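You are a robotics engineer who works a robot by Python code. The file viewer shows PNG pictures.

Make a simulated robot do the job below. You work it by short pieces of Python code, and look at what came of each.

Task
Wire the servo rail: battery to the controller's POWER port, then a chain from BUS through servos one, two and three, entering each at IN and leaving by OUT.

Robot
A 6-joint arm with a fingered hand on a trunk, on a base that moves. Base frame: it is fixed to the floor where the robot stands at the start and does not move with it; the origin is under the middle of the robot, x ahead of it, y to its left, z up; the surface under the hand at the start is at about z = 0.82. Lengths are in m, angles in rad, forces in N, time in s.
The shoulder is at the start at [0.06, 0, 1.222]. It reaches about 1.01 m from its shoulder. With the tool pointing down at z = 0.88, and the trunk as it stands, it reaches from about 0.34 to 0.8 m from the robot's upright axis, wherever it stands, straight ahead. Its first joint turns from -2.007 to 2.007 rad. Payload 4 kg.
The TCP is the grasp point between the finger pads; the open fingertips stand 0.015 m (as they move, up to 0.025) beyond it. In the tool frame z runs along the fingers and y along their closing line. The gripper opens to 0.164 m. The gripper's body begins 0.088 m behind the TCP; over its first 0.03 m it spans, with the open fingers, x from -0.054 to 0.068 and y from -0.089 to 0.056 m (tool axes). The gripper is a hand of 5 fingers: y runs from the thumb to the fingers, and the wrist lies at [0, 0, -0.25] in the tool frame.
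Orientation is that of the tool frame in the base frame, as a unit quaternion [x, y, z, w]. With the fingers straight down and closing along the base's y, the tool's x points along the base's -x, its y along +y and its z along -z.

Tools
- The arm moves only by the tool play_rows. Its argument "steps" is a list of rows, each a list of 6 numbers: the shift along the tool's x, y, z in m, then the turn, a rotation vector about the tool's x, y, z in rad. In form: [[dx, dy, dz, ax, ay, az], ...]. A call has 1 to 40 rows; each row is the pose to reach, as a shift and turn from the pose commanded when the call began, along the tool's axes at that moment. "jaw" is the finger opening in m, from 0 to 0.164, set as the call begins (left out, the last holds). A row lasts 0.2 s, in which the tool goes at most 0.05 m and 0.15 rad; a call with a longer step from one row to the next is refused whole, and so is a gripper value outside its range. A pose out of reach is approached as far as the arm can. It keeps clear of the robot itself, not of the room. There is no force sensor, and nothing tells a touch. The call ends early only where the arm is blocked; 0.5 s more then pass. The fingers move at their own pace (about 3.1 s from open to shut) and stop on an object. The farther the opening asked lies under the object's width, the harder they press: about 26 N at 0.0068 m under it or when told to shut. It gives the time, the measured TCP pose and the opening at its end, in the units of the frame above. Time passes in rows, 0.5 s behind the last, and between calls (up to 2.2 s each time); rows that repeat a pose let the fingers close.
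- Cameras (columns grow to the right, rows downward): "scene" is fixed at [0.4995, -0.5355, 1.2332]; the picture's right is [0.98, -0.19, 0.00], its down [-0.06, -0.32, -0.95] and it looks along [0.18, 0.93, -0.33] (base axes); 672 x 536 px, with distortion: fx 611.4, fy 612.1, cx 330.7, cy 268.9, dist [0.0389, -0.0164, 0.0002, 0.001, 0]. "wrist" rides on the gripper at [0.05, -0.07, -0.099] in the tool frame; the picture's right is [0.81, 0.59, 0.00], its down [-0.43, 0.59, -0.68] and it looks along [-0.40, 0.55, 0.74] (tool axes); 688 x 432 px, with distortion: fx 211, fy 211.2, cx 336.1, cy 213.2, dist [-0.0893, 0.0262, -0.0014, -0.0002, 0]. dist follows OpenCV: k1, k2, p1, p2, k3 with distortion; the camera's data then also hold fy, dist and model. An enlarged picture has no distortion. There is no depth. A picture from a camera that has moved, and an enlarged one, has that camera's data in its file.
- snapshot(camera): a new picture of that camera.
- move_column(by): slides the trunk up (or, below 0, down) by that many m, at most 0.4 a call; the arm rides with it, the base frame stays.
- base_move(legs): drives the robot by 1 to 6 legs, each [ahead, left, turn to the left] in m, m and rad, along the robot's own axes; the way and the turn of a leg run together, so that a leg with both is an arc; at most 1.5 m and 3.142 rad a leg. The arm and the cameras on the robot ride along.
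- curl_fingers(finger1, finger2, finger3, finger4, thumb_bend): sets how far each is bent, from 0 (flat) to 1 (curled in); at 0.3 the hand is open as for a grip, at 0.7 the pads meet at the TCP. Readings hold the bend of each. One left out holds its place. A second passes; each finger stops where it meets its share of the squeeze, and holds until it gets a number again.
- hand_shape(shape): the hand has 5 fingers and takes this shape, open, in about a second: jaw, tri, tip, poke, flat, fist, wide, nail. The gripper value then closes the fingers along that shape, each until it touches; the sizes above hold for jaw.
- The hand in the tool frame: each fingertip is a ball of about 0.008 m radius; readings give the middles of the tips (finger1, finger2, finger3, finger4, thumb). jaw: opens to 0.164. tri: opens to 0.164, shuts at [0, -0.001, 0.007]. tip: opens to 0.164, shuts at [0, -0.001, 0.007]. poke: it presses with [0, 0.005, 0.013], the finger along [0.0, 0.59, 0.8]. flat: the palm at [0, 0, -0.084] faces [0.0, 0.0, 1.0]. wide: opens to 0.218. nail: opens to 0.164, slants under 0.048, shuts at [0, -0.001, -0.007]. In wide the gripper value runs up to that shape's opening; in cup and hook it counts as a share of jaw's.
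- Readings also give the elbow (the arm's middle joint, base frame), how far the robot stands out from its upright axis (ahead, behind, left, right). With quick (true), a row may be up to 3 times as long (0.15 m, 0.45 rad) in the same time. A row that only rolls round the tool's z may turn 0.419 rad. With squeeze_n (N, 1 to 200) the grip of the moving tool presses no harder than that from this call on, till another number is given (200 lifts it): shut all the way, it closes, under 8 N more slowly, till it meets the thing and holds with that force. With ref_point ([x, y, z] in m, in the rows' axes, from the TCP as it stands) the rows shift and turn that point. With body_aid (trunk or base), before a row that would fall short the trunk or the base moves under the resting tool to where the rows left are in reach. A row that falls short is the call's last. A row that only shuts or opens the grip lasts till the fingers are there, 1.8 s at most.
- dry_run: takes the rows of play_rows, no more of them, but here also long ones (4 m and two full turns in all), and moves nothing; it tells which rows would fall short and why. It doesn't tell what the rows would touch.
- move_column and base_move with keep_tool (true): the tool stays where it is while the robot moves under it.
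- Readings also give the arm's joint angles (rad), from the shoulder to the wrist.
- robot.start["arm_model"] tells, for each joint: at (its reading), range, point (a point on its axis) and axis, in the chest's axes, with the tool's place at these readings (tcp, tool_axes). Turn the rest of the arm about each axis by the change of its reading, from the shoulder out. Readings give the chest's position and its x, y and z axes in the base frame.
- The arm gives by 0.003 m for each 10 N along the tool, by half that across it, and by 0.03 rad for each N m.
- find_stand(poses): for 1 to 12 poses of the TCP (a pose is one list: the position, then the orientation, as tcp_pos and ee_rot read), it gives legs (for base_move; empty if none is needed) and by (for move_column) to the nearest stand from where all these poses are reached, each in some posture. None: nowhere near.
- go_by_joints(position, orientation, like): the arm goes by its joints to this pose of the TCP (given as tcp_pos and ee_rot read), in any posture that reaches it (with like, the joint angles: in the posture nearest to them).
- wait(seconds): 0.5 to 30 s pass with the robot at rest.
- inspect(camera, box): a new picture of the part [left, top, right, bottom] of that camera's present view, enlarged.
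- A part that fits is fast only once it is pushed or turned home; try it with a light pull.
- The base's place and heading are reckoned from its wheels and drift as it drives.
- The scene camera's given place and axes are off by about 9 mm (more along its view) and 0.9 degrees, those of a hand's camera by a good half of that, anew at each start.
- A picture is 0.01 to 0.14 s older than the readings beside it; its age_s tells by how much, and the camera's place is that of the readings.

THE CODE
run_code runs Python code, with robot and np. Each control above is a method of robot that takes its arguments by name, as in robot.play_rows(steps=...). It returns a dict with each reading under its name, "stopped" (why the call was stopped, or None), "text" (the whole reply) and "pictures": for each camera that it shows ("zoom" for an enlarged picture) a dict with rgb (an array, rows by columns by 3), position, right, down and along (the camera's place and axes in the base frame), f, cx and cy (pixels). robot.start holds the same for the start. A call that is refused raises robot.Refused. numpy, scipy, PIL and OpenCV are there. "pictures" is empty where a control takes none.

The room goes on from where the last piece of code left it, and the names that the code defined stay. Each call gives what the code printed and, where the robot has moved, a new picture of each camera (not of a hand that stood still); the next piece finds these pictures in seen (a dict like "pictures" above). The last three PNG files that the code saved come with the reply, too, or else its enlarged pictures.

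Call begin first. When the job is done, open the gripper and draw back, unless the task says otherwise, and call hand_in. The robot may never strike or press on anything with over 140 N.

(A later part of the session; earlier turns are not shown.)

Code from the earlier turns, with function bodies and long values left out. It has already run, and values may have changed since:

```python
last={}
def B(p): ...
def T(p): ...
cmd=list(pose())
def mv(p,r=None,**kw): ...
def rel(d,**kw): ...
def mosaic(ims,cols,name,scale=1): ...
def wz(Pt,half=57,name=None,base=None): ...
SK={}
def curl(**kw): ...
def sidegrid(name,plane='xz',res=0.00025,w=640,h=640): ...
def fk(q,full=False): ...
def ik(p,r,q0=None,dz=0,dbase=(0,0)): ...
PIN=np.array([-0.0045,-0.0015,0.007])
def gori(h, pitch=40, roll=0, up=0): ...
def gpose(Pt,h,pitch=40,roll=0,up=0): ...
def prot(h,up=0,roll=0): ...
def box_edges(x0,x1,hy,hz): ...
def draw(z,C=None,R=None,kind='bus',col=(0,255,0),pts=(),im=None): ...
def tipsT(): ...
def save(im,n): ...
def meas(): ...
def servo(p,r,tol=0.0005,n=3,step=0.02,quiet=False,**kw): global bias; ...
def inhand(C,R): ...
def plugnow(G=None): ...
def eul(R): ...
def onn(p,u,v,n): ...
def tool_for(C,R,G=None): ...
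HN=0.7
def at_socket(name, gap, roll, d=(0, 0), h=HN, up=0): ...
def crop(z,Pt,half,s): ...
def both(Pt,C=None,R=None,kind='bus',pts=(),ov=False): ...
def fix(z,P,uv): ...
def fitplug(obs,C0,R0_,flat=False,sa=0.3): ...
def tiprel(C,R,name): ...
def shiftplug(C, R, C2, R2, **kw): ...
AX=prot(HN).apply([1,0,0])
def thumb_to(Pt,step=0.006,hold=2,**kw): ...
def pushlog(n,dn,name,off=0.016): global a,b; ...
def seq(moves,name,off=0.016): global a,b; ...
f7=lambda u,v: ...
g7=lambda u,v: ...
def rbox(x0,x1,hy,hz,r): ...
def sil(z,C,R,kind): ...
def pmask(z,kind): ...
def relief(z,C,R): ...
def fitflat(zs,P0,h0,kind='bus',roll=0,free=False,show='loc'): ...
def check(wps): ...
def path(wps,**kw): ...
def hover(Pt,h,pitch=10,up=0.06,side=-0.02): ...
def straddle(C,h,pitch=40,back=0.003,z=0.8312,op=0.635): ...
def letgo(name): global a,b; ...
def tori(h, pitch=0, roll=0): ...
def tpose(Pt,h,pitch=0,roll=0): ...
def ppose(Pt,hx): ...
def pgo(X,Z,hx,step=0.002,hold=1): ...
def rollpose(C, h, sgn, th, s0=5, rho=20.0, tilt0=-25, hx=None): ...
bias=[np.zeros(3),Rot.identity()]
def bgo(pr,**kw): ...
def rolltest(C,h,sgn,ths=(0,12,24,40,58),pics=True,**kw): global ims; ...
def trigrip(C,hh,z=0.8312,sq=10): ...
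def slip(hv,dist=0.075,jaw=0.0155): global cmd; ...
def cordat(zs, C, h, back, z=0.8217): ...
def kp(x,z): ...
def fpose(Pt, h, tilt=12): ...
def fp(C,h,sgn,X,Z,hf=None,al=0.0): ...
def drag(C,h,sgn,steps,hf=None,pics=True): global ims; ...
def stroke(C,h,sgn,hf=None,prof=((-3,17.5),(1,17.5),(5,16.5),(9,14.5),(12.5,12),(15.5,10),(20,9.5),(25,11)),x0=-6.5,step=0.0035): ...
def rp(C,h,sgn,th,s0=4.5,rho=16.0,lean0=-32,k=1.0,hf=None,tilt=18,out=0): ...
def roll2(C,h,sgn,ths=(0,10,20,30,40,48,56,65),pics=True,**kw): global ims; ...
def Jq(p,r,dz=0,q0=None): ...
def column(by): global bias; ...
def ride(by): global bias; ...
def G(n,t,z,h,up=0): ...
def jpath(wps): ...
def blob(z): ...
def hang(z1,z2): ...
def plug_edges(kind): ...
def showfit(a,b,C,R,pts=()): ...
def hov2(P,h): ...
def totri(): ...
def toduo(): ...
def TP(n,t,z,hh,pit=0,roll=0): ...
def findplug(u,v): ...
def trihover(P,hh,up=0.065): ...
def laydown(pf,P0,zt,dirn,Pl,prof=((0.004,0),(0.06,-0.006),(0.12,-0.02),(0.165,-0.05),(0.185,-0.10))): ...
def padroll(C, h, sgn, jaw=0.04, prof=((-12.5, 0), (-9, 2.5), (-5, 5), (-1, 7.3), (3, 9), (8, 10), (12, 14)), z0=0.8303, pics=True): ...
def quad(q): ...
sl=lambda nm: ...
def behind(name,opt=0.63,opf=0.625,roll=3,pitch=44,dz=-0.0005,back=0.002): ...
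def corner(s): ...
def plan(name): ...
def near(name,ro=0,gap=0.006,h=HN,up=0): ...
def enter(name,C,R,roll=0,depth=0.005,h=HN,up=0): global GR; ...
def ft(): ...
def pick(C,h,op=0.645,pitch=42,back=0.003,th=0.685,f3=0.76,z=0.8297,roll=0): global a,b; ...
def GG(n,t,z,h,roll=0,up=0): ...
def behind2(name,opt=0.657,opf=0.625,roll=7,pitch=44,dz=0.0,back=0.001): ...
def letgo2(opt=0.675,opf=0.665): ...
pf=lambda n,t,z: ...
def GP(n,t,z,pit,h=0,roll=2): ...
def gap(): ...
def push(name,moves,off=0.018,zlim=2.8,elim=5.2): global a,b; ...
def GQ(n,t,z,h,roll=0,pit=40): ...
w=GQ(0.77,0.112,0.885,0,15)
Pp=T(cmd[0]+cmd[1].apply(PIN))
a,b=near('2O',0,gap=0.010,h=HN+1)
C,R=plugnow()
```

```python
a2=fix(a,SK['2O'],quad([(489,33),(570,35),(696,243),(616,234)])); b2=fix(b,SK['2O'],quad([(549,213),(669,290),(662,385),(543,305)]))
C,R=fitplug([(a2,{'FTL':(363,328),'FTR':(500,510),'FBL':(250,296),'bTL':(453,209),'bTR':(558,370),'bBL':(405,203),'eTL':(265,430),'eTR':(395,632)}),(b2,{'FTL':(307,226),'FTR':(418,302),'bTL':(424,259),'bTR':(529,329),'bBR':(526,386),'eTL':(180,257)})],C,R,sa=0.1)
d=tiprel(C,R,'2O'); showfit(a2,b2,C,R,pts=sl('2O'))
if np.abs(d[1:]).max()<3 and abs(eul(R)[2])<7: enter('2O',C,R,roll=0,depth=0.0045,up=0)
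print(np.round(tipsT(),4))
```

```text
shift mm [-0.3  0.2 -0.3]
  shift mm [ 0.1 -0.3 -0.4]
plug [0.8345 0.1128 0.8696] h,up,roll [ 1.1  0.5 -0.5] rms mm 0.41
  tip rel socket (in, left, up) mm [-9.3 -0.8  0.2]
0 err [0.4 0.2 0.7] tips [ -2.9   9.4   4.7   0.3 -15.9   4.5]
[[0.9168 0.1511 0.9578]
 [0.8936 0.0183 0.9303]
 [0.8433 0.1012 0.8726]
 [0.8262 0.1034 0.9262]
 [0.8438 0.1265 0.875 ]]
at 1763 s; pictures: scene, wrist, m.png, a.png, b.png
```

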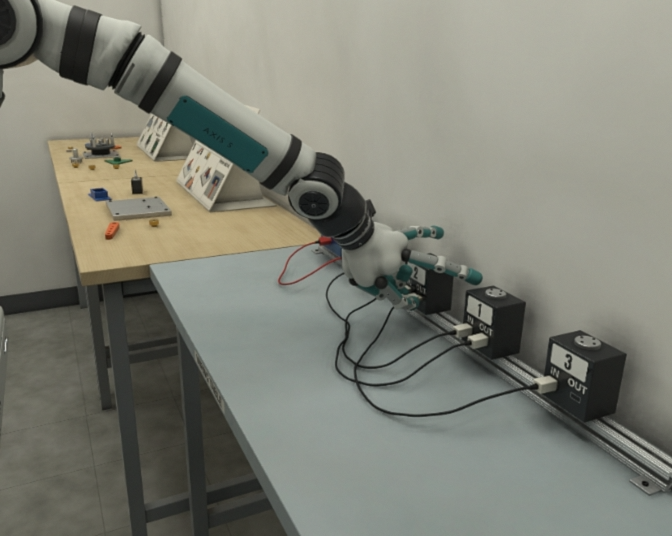

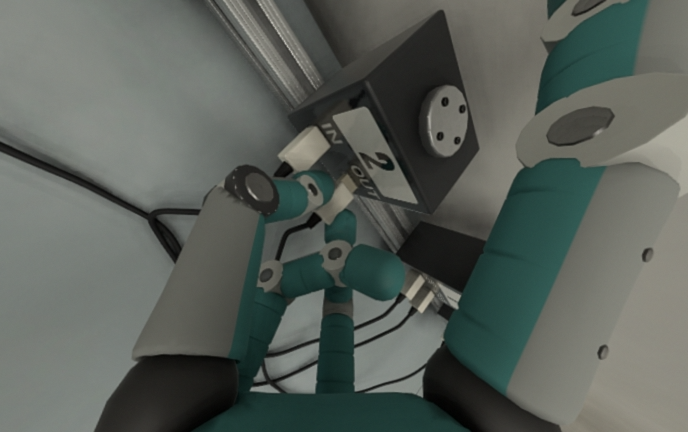

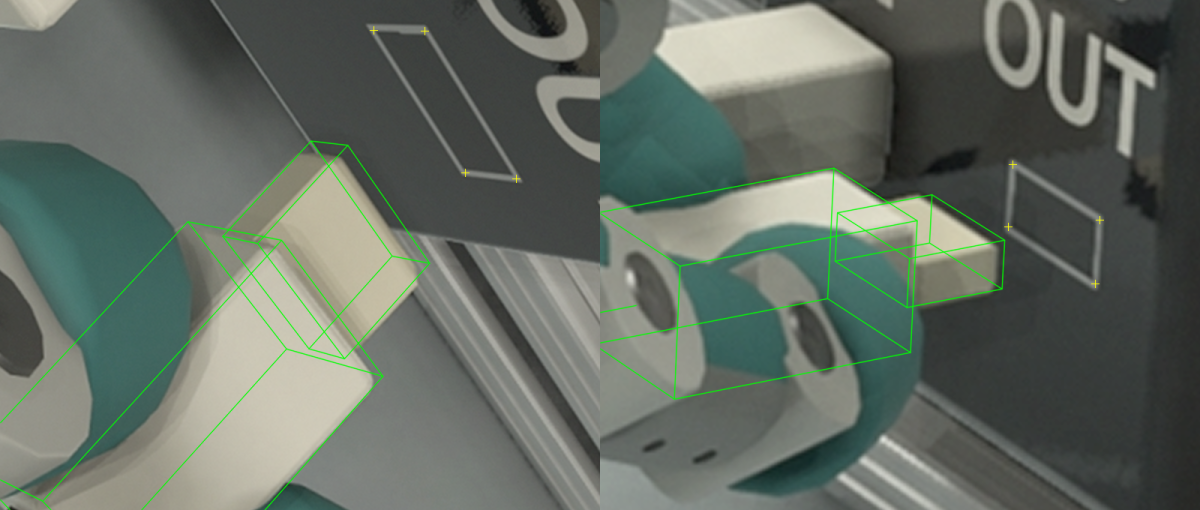

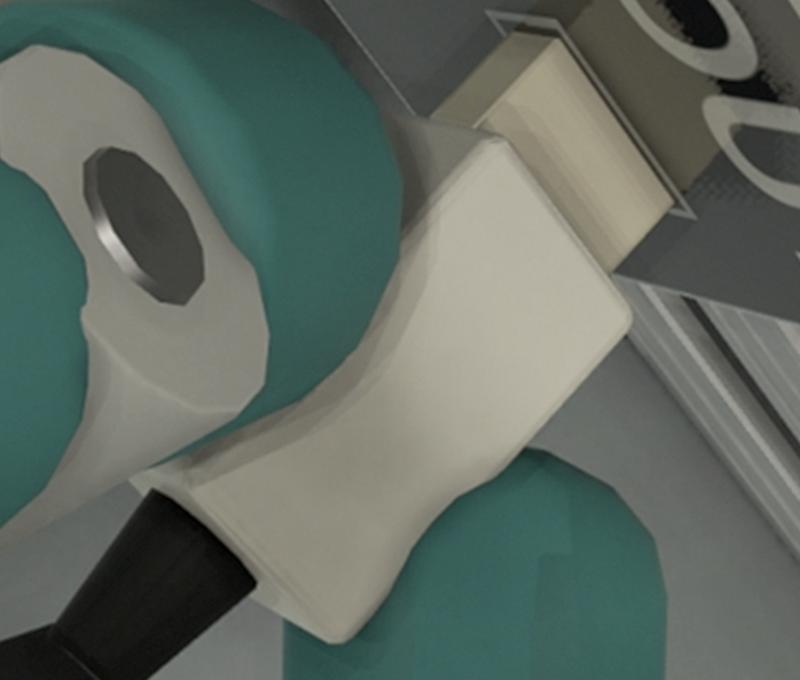

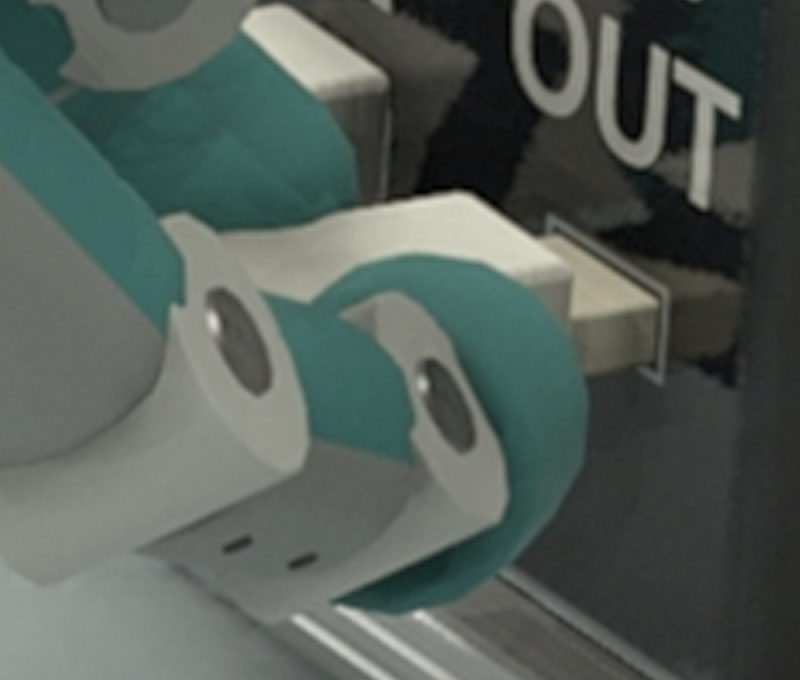

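```python
ims=[]; f0=ft()
for d in [(2,0,-0.3),(1.5,0,-0.2),(1.5,0,0),(1.5,0,0)]:
    rel(prot(HN).apply(np.array(d)/1000),step=0.001,hold=2,quiet=True)
    pm,rm=meas(); e=T(pm-cmd[0]-bias[0])*1000; print(np.round(e,1),ft(),round(gap(),1),np.round(tipsT()[[2,4]].ravel(),4))
    a,b=both(SK['2O']-[0.016,0,0]); ims+=[a['rgb'],b['rgb']]
    if np.abs(ft()-f0).max()>2.8 or e[0]<-5: break
mosaic(ims,4,'m',0.45)
```

```text
[-1.2  0.9 -0.3] [ -2.7   7.7   4.8   0.3 -15.9   4.5] 23.8 [0.844  0.1028 0.8713 0.8444 0.1265 0.8736]
[-2.2 -0.1  1.2] [ -2.7   7.7   4.8   0.3 -15.9   4.5] 23.8 [0.8444 0.1022 0.8726 0.8448 0.1259 0.8749]
[-2.6  0.8  0.7] [ -2.7   7.7   4.8   0.3 -15.9   4.5] 23.8 [0.846  0.1036 0.8712 0.8464 0.1273 0.8735]
[-2.4 -0.2  1.1] [ -4.1   8.7   3.8  -0.4 -16.9   4.9] 25.9 [0.8461 0.1013 0.872  0.8477 0.1271 0.8737]
at 1766 s; pictures: scene, wrist, a.png, b.png, m.png
```

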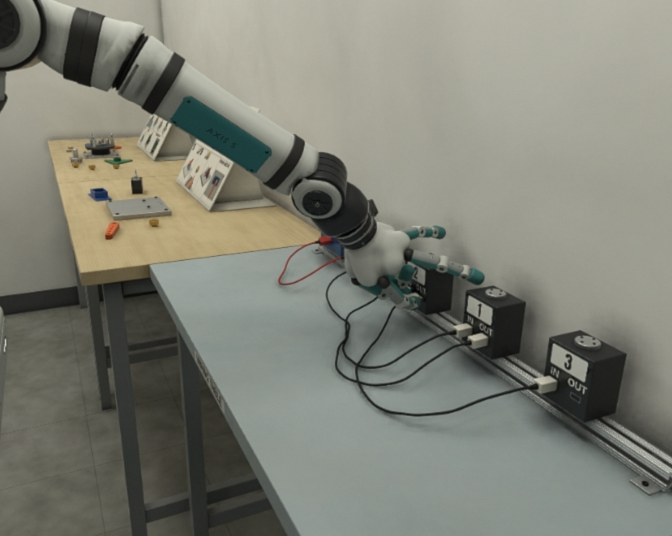

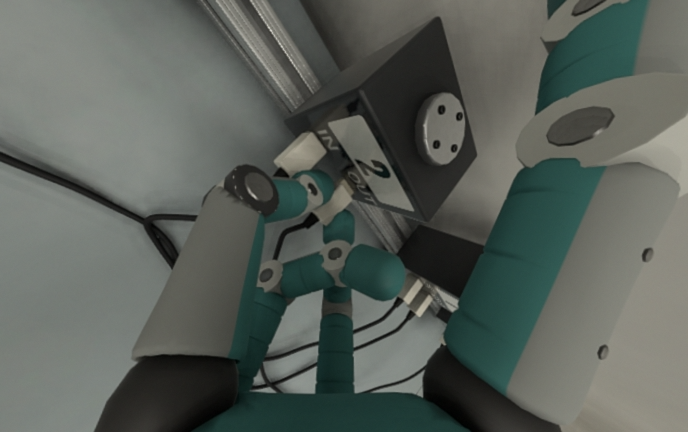

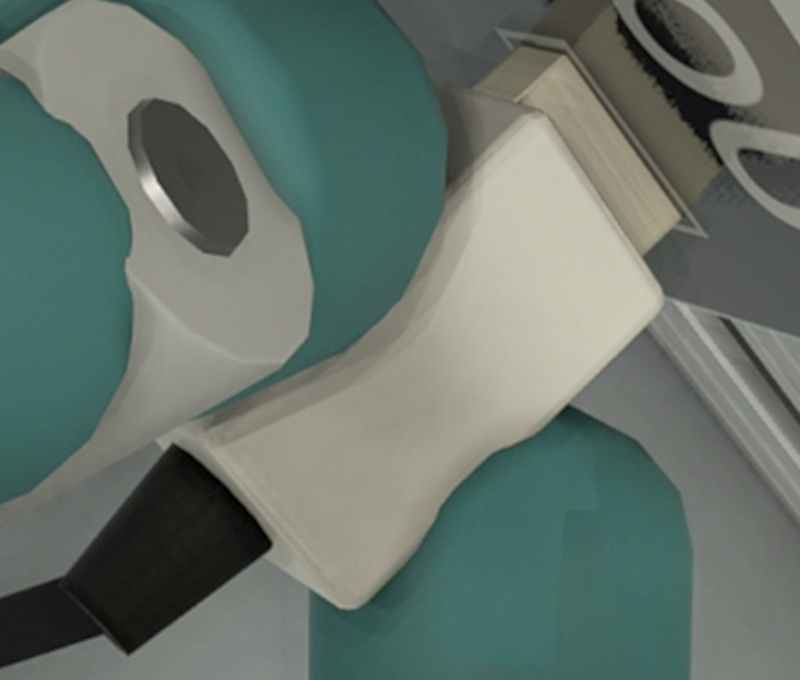

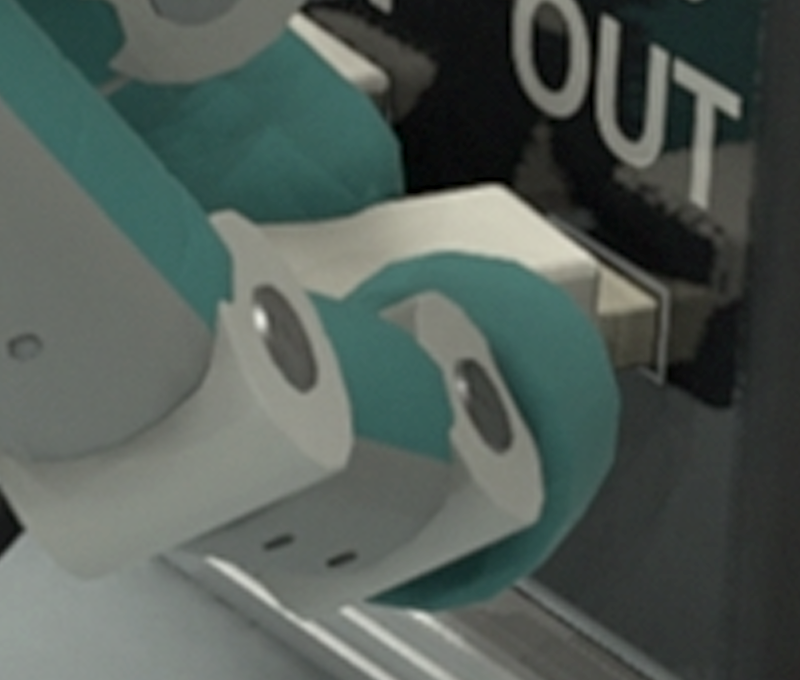

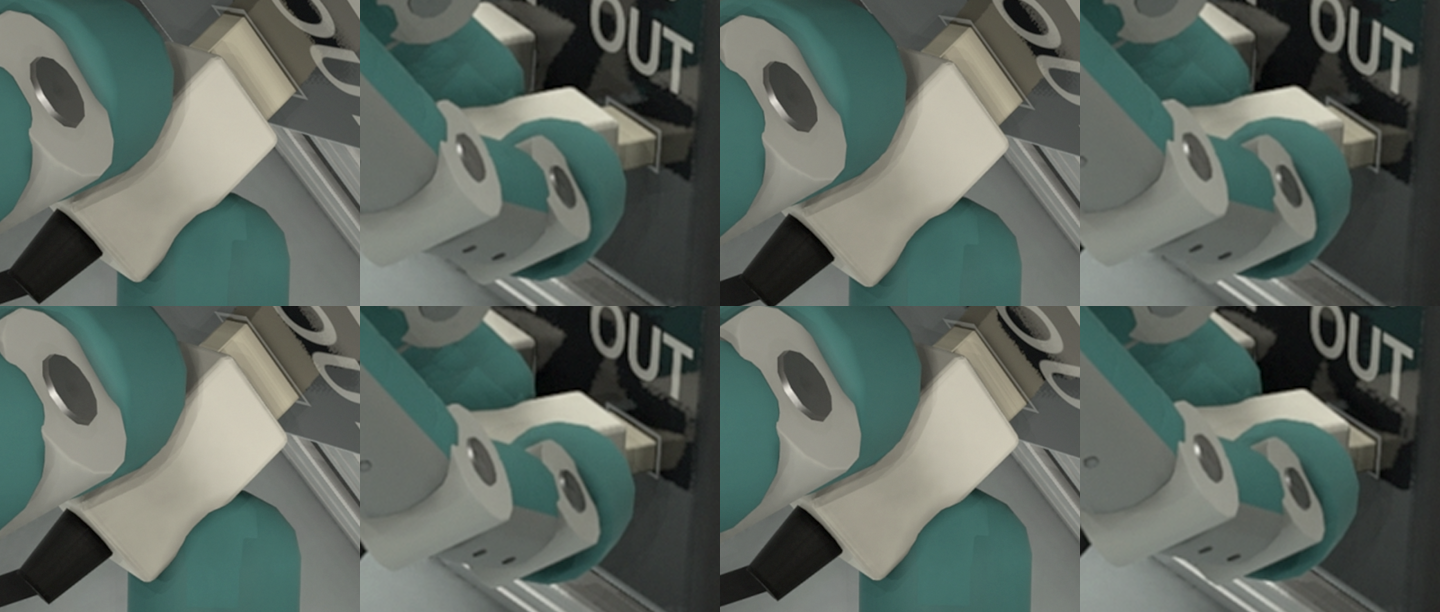

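```python
ims=[]; f0=ft()
for d in [(1.2,-0.9,-0.8),(1.3,-0.4,-0.3)]:
    rel(prot(HN).apply(np.array(d)/1000),step=0.001,hold=2,quiet=True)
    pm,rm=meas(); e=T(pm-cmd[0]-bias[0])*1000; print(np.round(e,1),ft(),round(gap(),1),np.round(tipsT()[[2,4]].ravel(),4))
    a,b=both(SK['2O']-[0.016,0,0]); ims+=[a['rgb'],b['rgb']]
    if np.abs(ft()-f0).max()>2.8 or e[0]<-5: break
mosaic(ims,4,'m',0.45)
```

```text
[-3.3 -0.3  1.7] [ -4.    6.7   3.   -0.4 -16.9   4.9] 23.9 [0.8458 0.1022 0.873  0.848  0.126  0.874 ]
[-3.9  0.3  1.3] [ -4.    6.7   3.   -0.4 -16.9   4.9] 23.9 [0.8459 0.1025 0.8716 0.8481 0.1263 0.8726]
at 1768 s; pictures: scene, wrist, a.png, b.png, m.png
```

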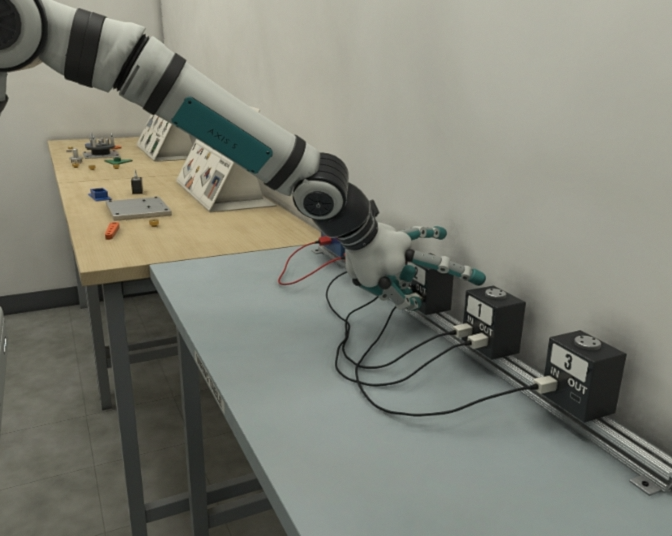

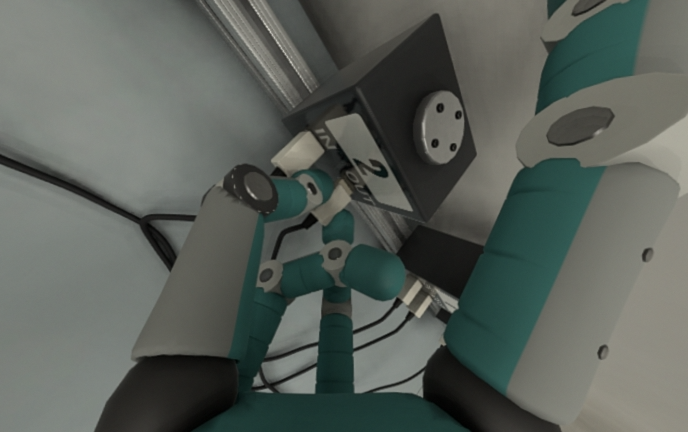

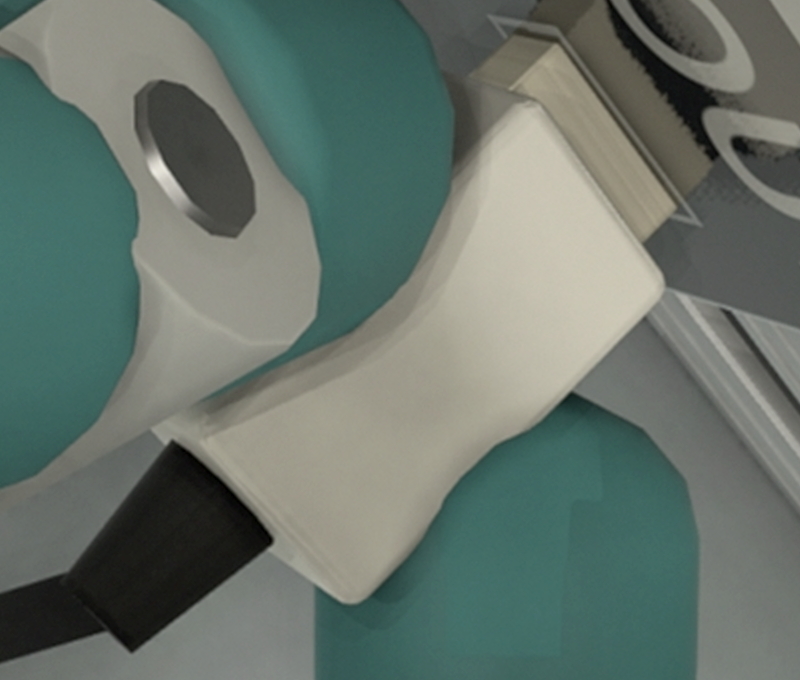

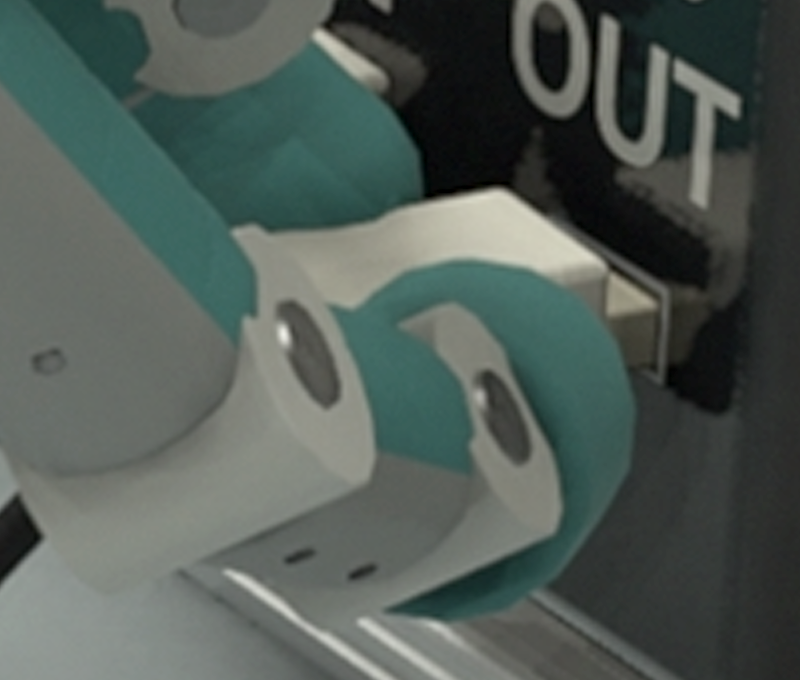

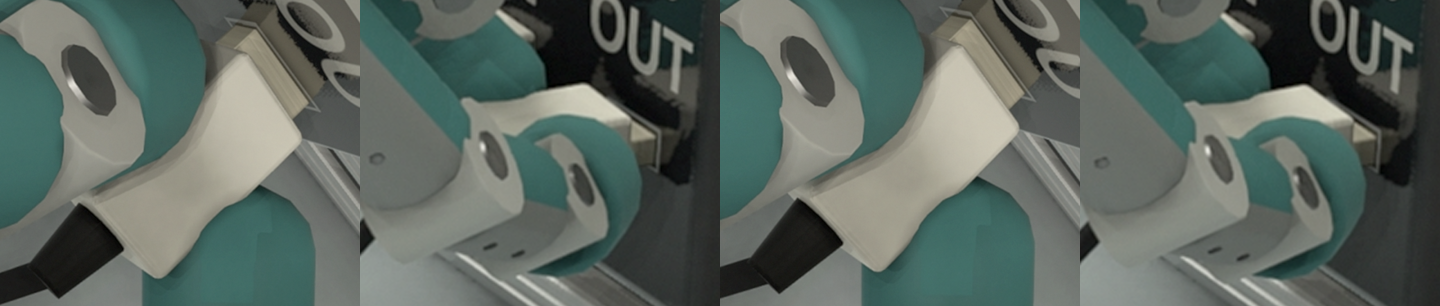

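```python
rel(-AX*0.003+[0,0,0.0005],step=0.001,hold=0,quiet=True)
curl(thumb_bend=0.652,finger3=0.655); print(ft(),np.round(tipsT()[[2,4]].ravel(),4))
assert ft()[4]>-21
rel(-AX*0.009,step=0.002,hold=0,quiet=True); print(ft()); assert ft()[4]>-21
rel(-AX*0.011,step=0.002,hold=0,quiet=True); print(ft(),np.round(tipsT()[[2,4]].ravel(),4))
curl(thumb_bend=0.68,finger3=0.665); print(ft())
a,b=both(SK['2O']-[0.022,0,0])
save(wz(SK['2O']+[-0.03,0.016,0],80)['rgb'],'z')
```

```text
[-11.2  17.9   3.7  -0.5 -19.1   3.5] [0.8422 0.0899 0.8671 0.8476 0.1274 0.8744]
[-11.2  16.3   5.5  -0.3 -19.5   6.7]
[-11.2  16.3   5.5  -0.3 -19.4   5.9] [0.8241 0.0901 0.8648 0.8301 0.1263 0.8719]
[-9.7 13.5  7.  -0.3 -8.9  5.3]
at 1775 s; pictures: scene, wrist, a.png, b.png, z.png
```

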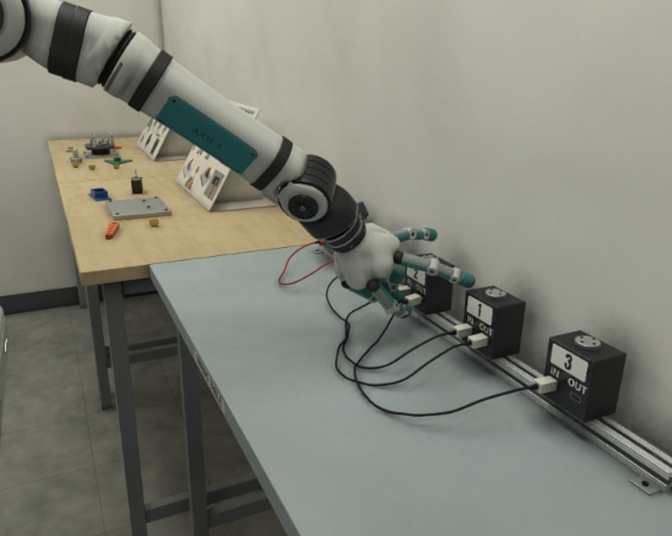

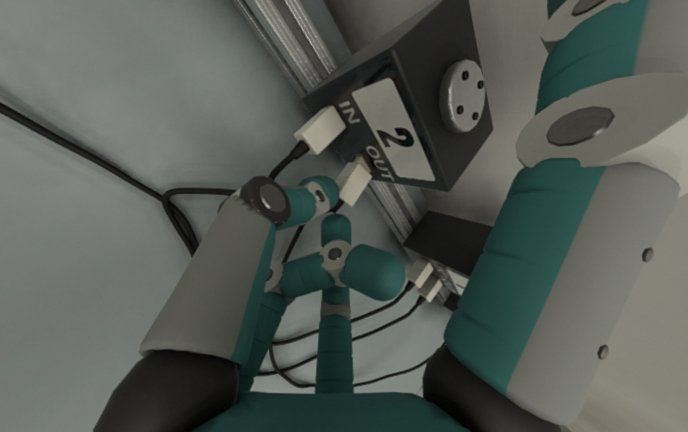

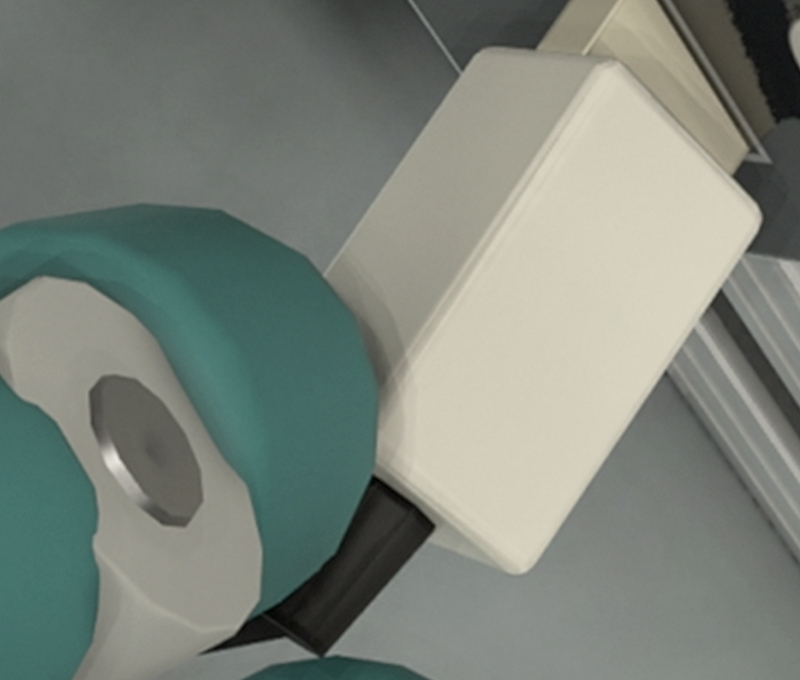

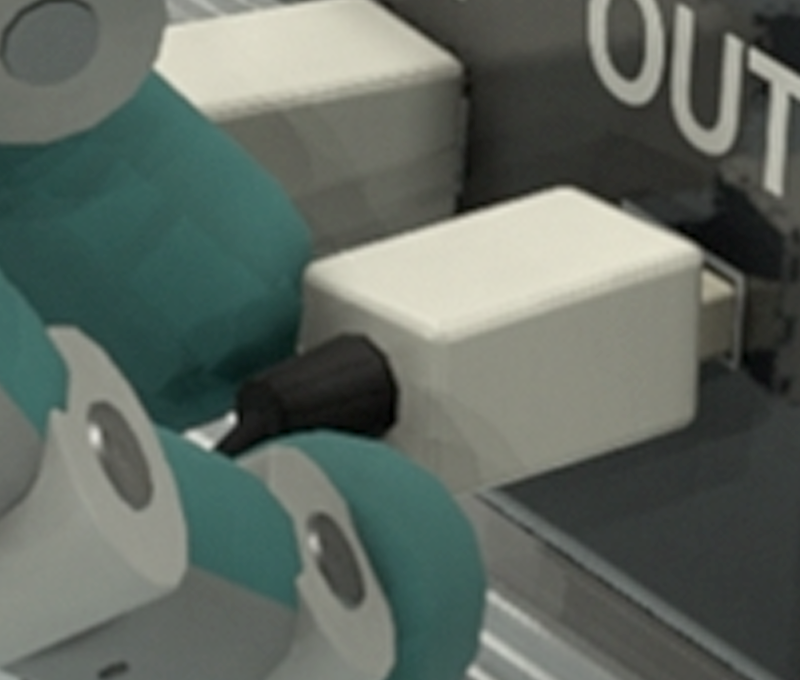

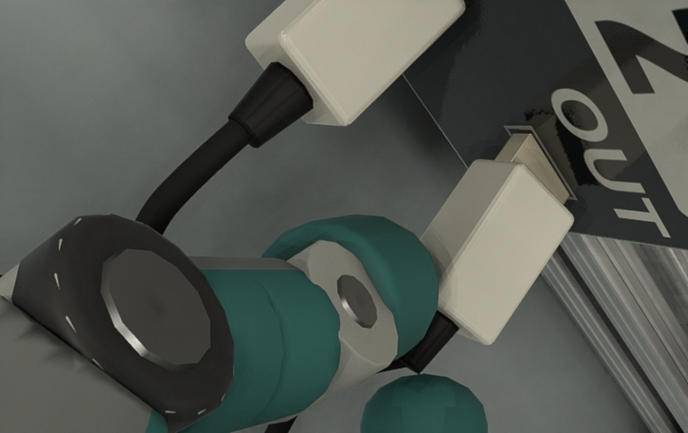

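```python
rel([-0.002,0.002,0],step=0.001,hold=0,quiet=True)
w=gpose(SK['2O']+AX*(-0.0405)+[0,-0.001,-0.002],HN,44,1); print(np.round(check([w]),2),np.array([T(w[0]+w[1].apply(x)) for x in last['fingertips']]))
servo(*w,step=0.002,n=3,astep=0.04); print(ft())
a,b=both(SK['2O']-[0.020,0,0])
save(wz(SK['2O']+[-0.03,0.016,0],80)['rgb'],'z')
```

```text
[0.17 0.35 0.   1.88 0.73 0.21 0.42] [[0.8845 0.18   0.9494]
 [0.886  0.0425 0.9478]
 [0.8253 0.0967 0.8672]
 [0.8059 0.1118 0.9238]
 [0.8259 0.1234 0.8683]]
  pinch at [0.8259 0.1125 0.8679] err mm [ 0.5 -0.1  0.2] deg [-0.16 -0.11 -0.26] its 2 bias [-0.1 -0.3  1.3]
[ -9.7  13.5   7.   -0.4 -11.5   7.2]
at 1778 s; pictures: scene, wrist, a.png, b.png, z.png
```

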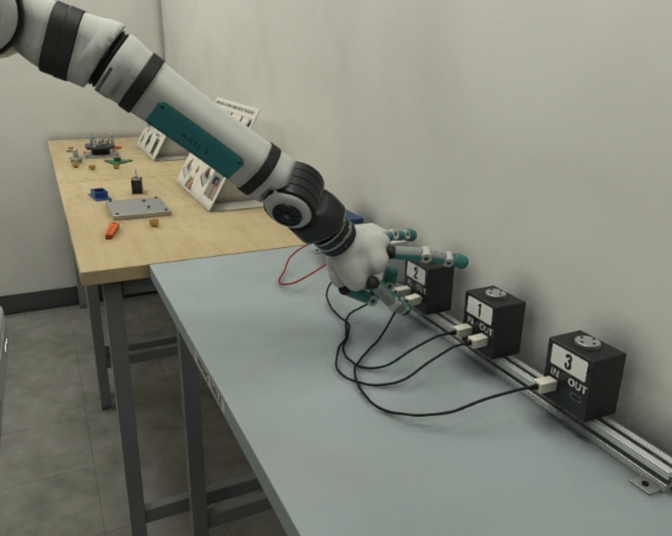

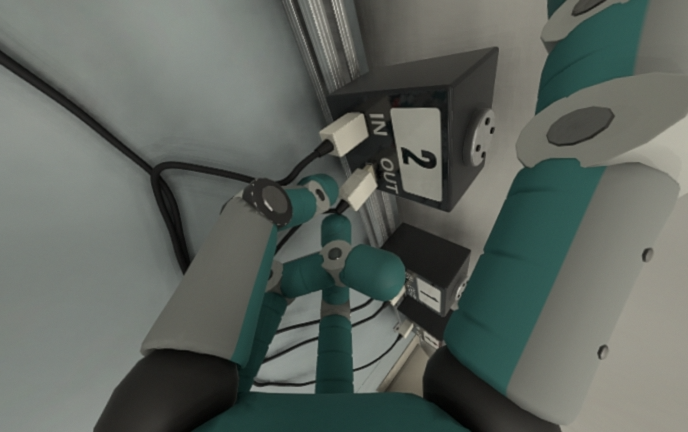

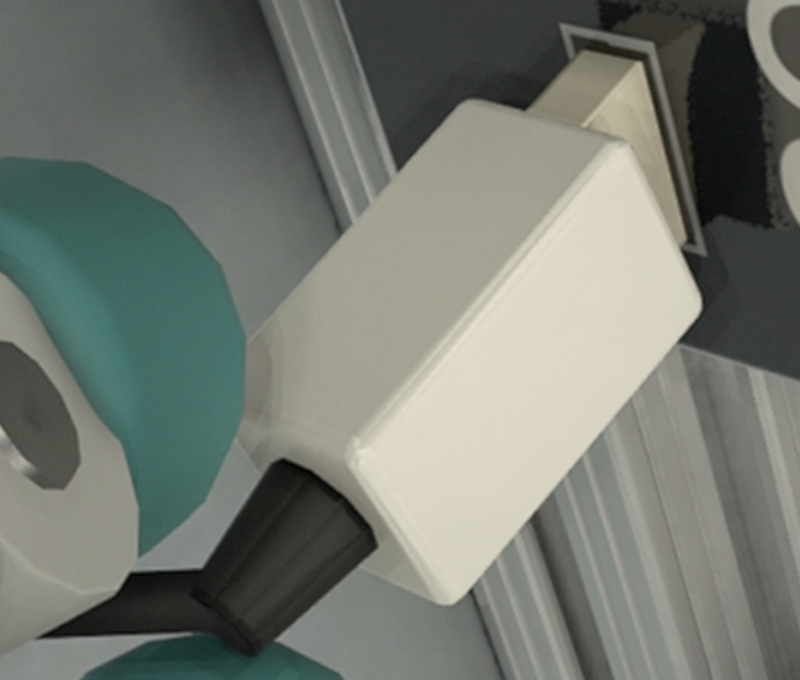

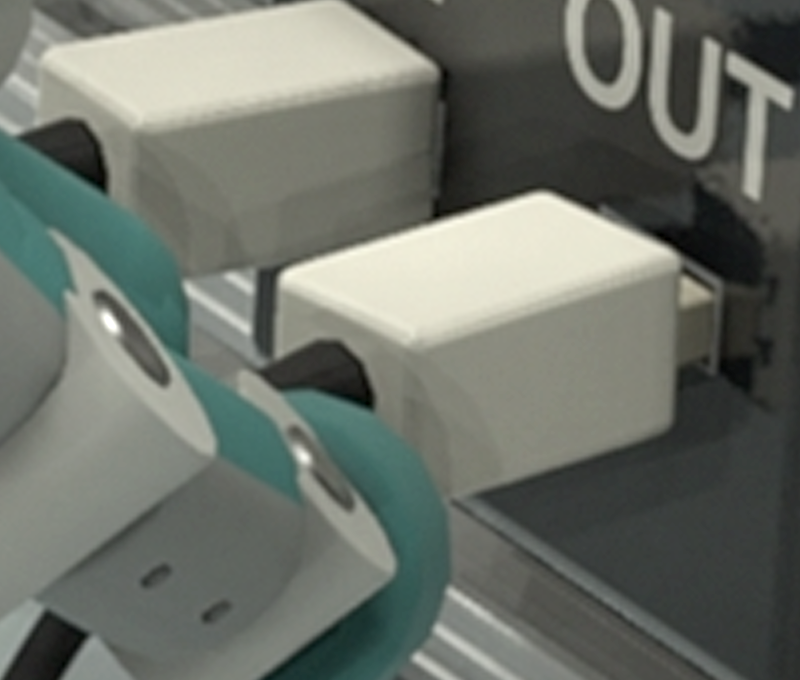

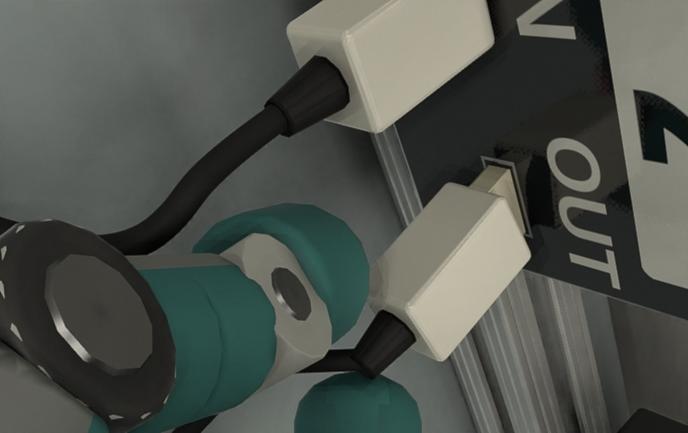

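```python
a2=fix(a,SK['2O'],quad([(560,23),(655,42),(706,255),(615,236)])); b2=fix(b,SK['2O'],quad([(602,203),(722,280),(715,375),(596,295)]))
C,R=fitplug([(a2,{'FTL':(626,139),'FTR':(705,305),'RTR':(452,609),'RTL':(353,450),'FBL':(468,96)}),(b2,{'FTL':(547,187),'FTR':(682,258),'RTR':(415,346),'RTL':(277,272),'FBR':(676,428)})],SK['2O']-[0.016,0,0],prot(0,0,0),sa=0.3)
tiprel(C,R,'2O'); rear=C+R.apply([-0.012,0,0]); print('rear',rear,'rel',C+R.apply(corner('rel')))
pm,rm=meas(); ct=np.array([T(pm+rm.apply(np.array(x)/1000)) for x in ([-5,6.8,6.3],[0.2,-9,6.3])]); print(ct)
dd=rear+[-0.010,0.001,0]-ct.mean(0); print(dd)
servo(pm+B(dd),rm,step=0.002,n=3)
curl(thumb_bend=0.695,finger3=0.69); print(ft(),gap(),np.round(tipsT()[[2,4]].ravel(),4))
a,b=both(SK['2O']-[0.020,0,0])
```

```text
shift mm [-0.1  0.2 -0.2]
  shift mm [ 0.1 -0.3 -0.5]
plug [0.8499 0.1107 0.8692] h,up,roll [10.6  1.7  0.2] rms mm 0.42
  tip rel socket (in, left, up) mm [5.7 0.6 0.2]
rear [0.8381 0.1085 0.8688] rel [0.829  0.1068 0.8685]
[[0.8269 0.1044 0.8697]
 [0.8269 0.1211 0.87  ]]
[ 0.0012 -0.0032 -0.0011]
  pinch at [0.8273 0.1082 0.8674] err mm [ 0.2 -1.   0.6] deg [ 0.01  0.04 -0.01] its 3 bias [-0.5  0.5  0.3]
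[-6.2  8.3  6.8 -0.5 -9.5  6.9] 18.69063936841113 [0.8277 0.0982 0.8679 0.8276 0.1169 0.8681]
at 1782 s; pictures: scene, wrist, a.png, b.png
```

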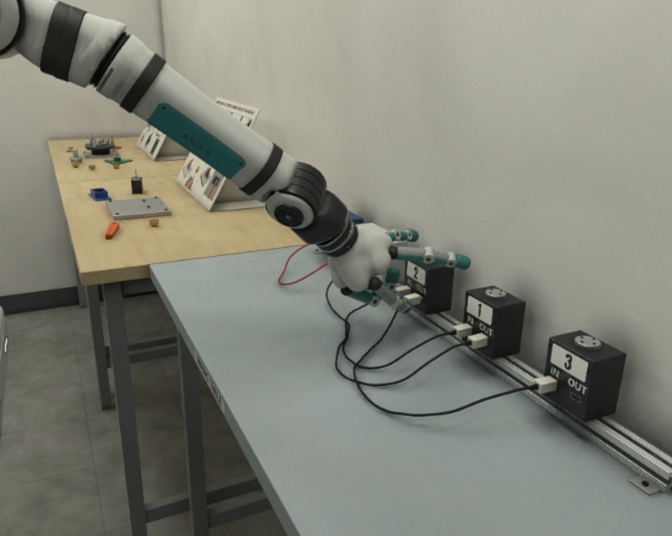

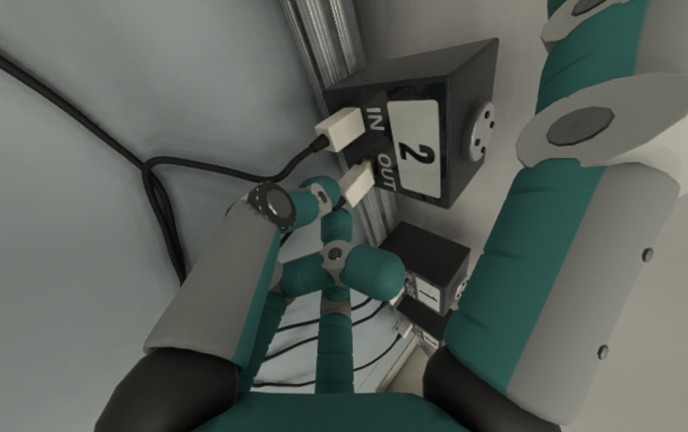

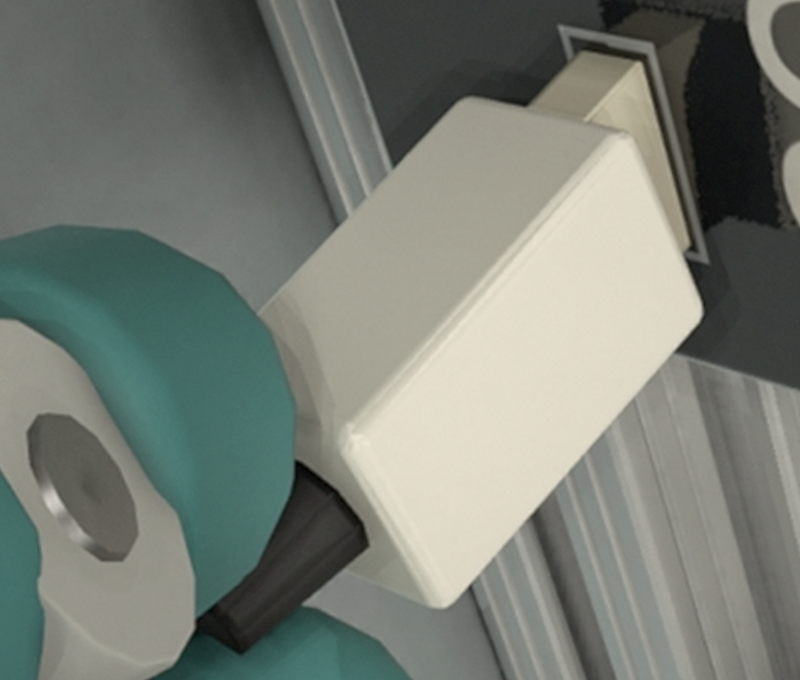

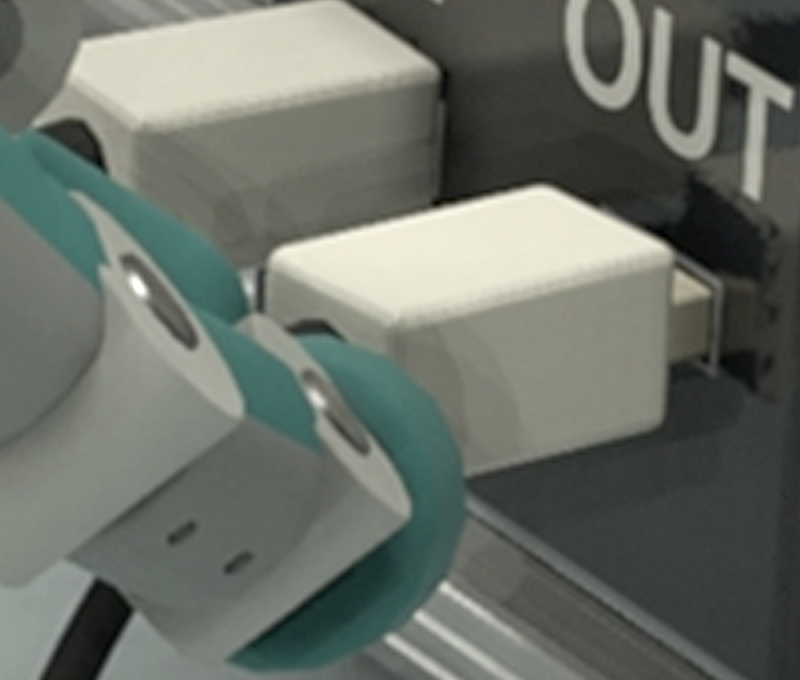

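```python
push('2O',[(2.5,2.5,0.3),(1.5,2.5,0),(1,1,0)],0.018)
```

```text
[ 0.5 -0.3  0.4] [ -6.2  10.3   6.   -0.4 -11.3   7.4] 22.4 [0.8308 0.0997 0.8691 0.8308 0.1221 0.8677]
at 1783 s; pictures: scene, wrist, a.png, b.png, m.png
```

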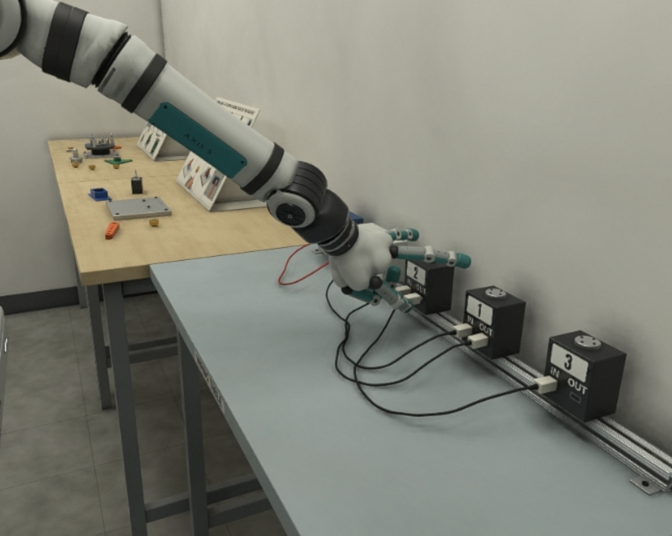

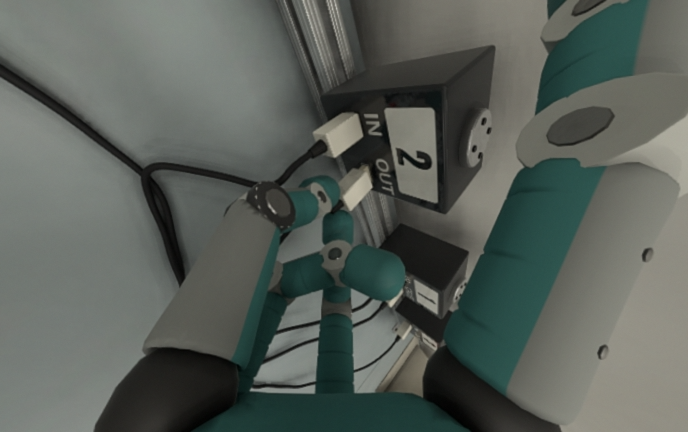

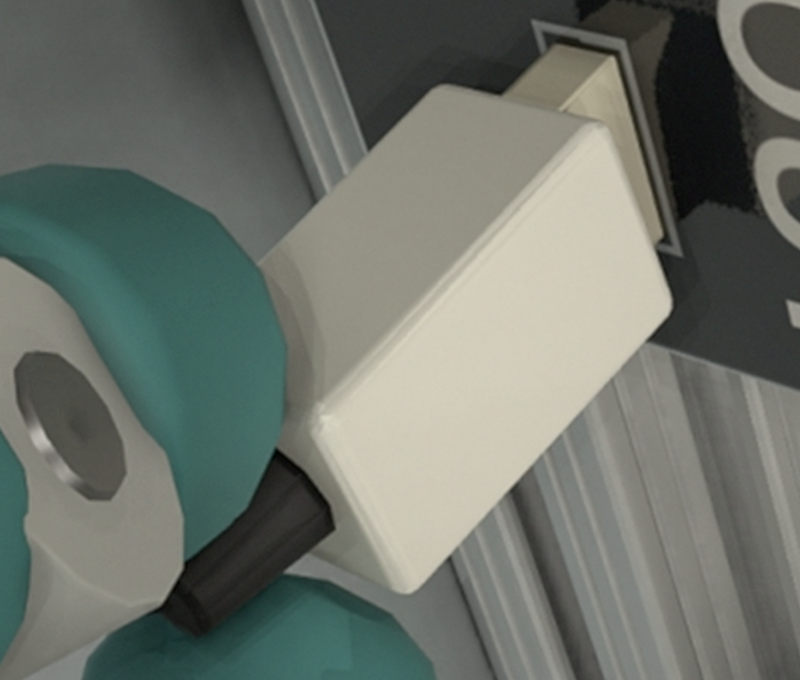

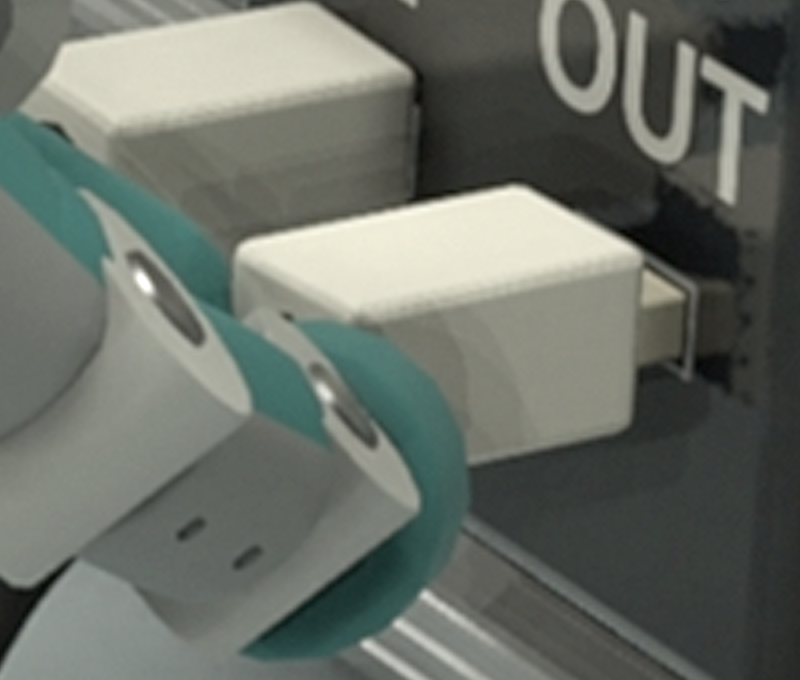

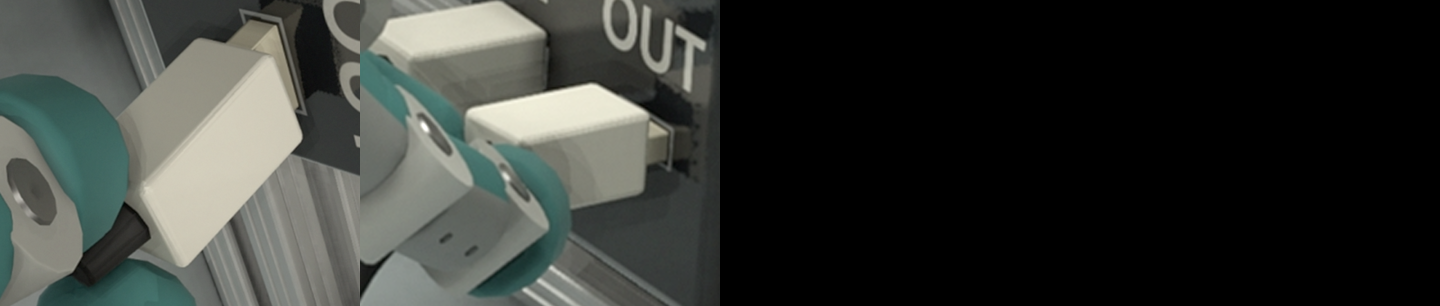

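```python
curl(thumb_bend=0.70,finger3=0.70); print(ft(),gap())
rel([0,0.004,0],step=0.001,hold=2,quiet=True); print(ft(),gap(),np.round(tipsT()[[2,4]].ravel(),4))
a,b=both(SK['2O']-[0.018,0,0])
```

```text
[ -6.4   1.    6.1   0.1 -14.7   6.5] 16.997058569058353
[-9.9  4.9  8.5 -0.2 -7.   6.3] 15.509352017411947 [0.8274 0.1078 0.8626 0.8297 0.1221 0.8682]
at 1786 s; pictures: scene, wrist, a.png, b.png
```

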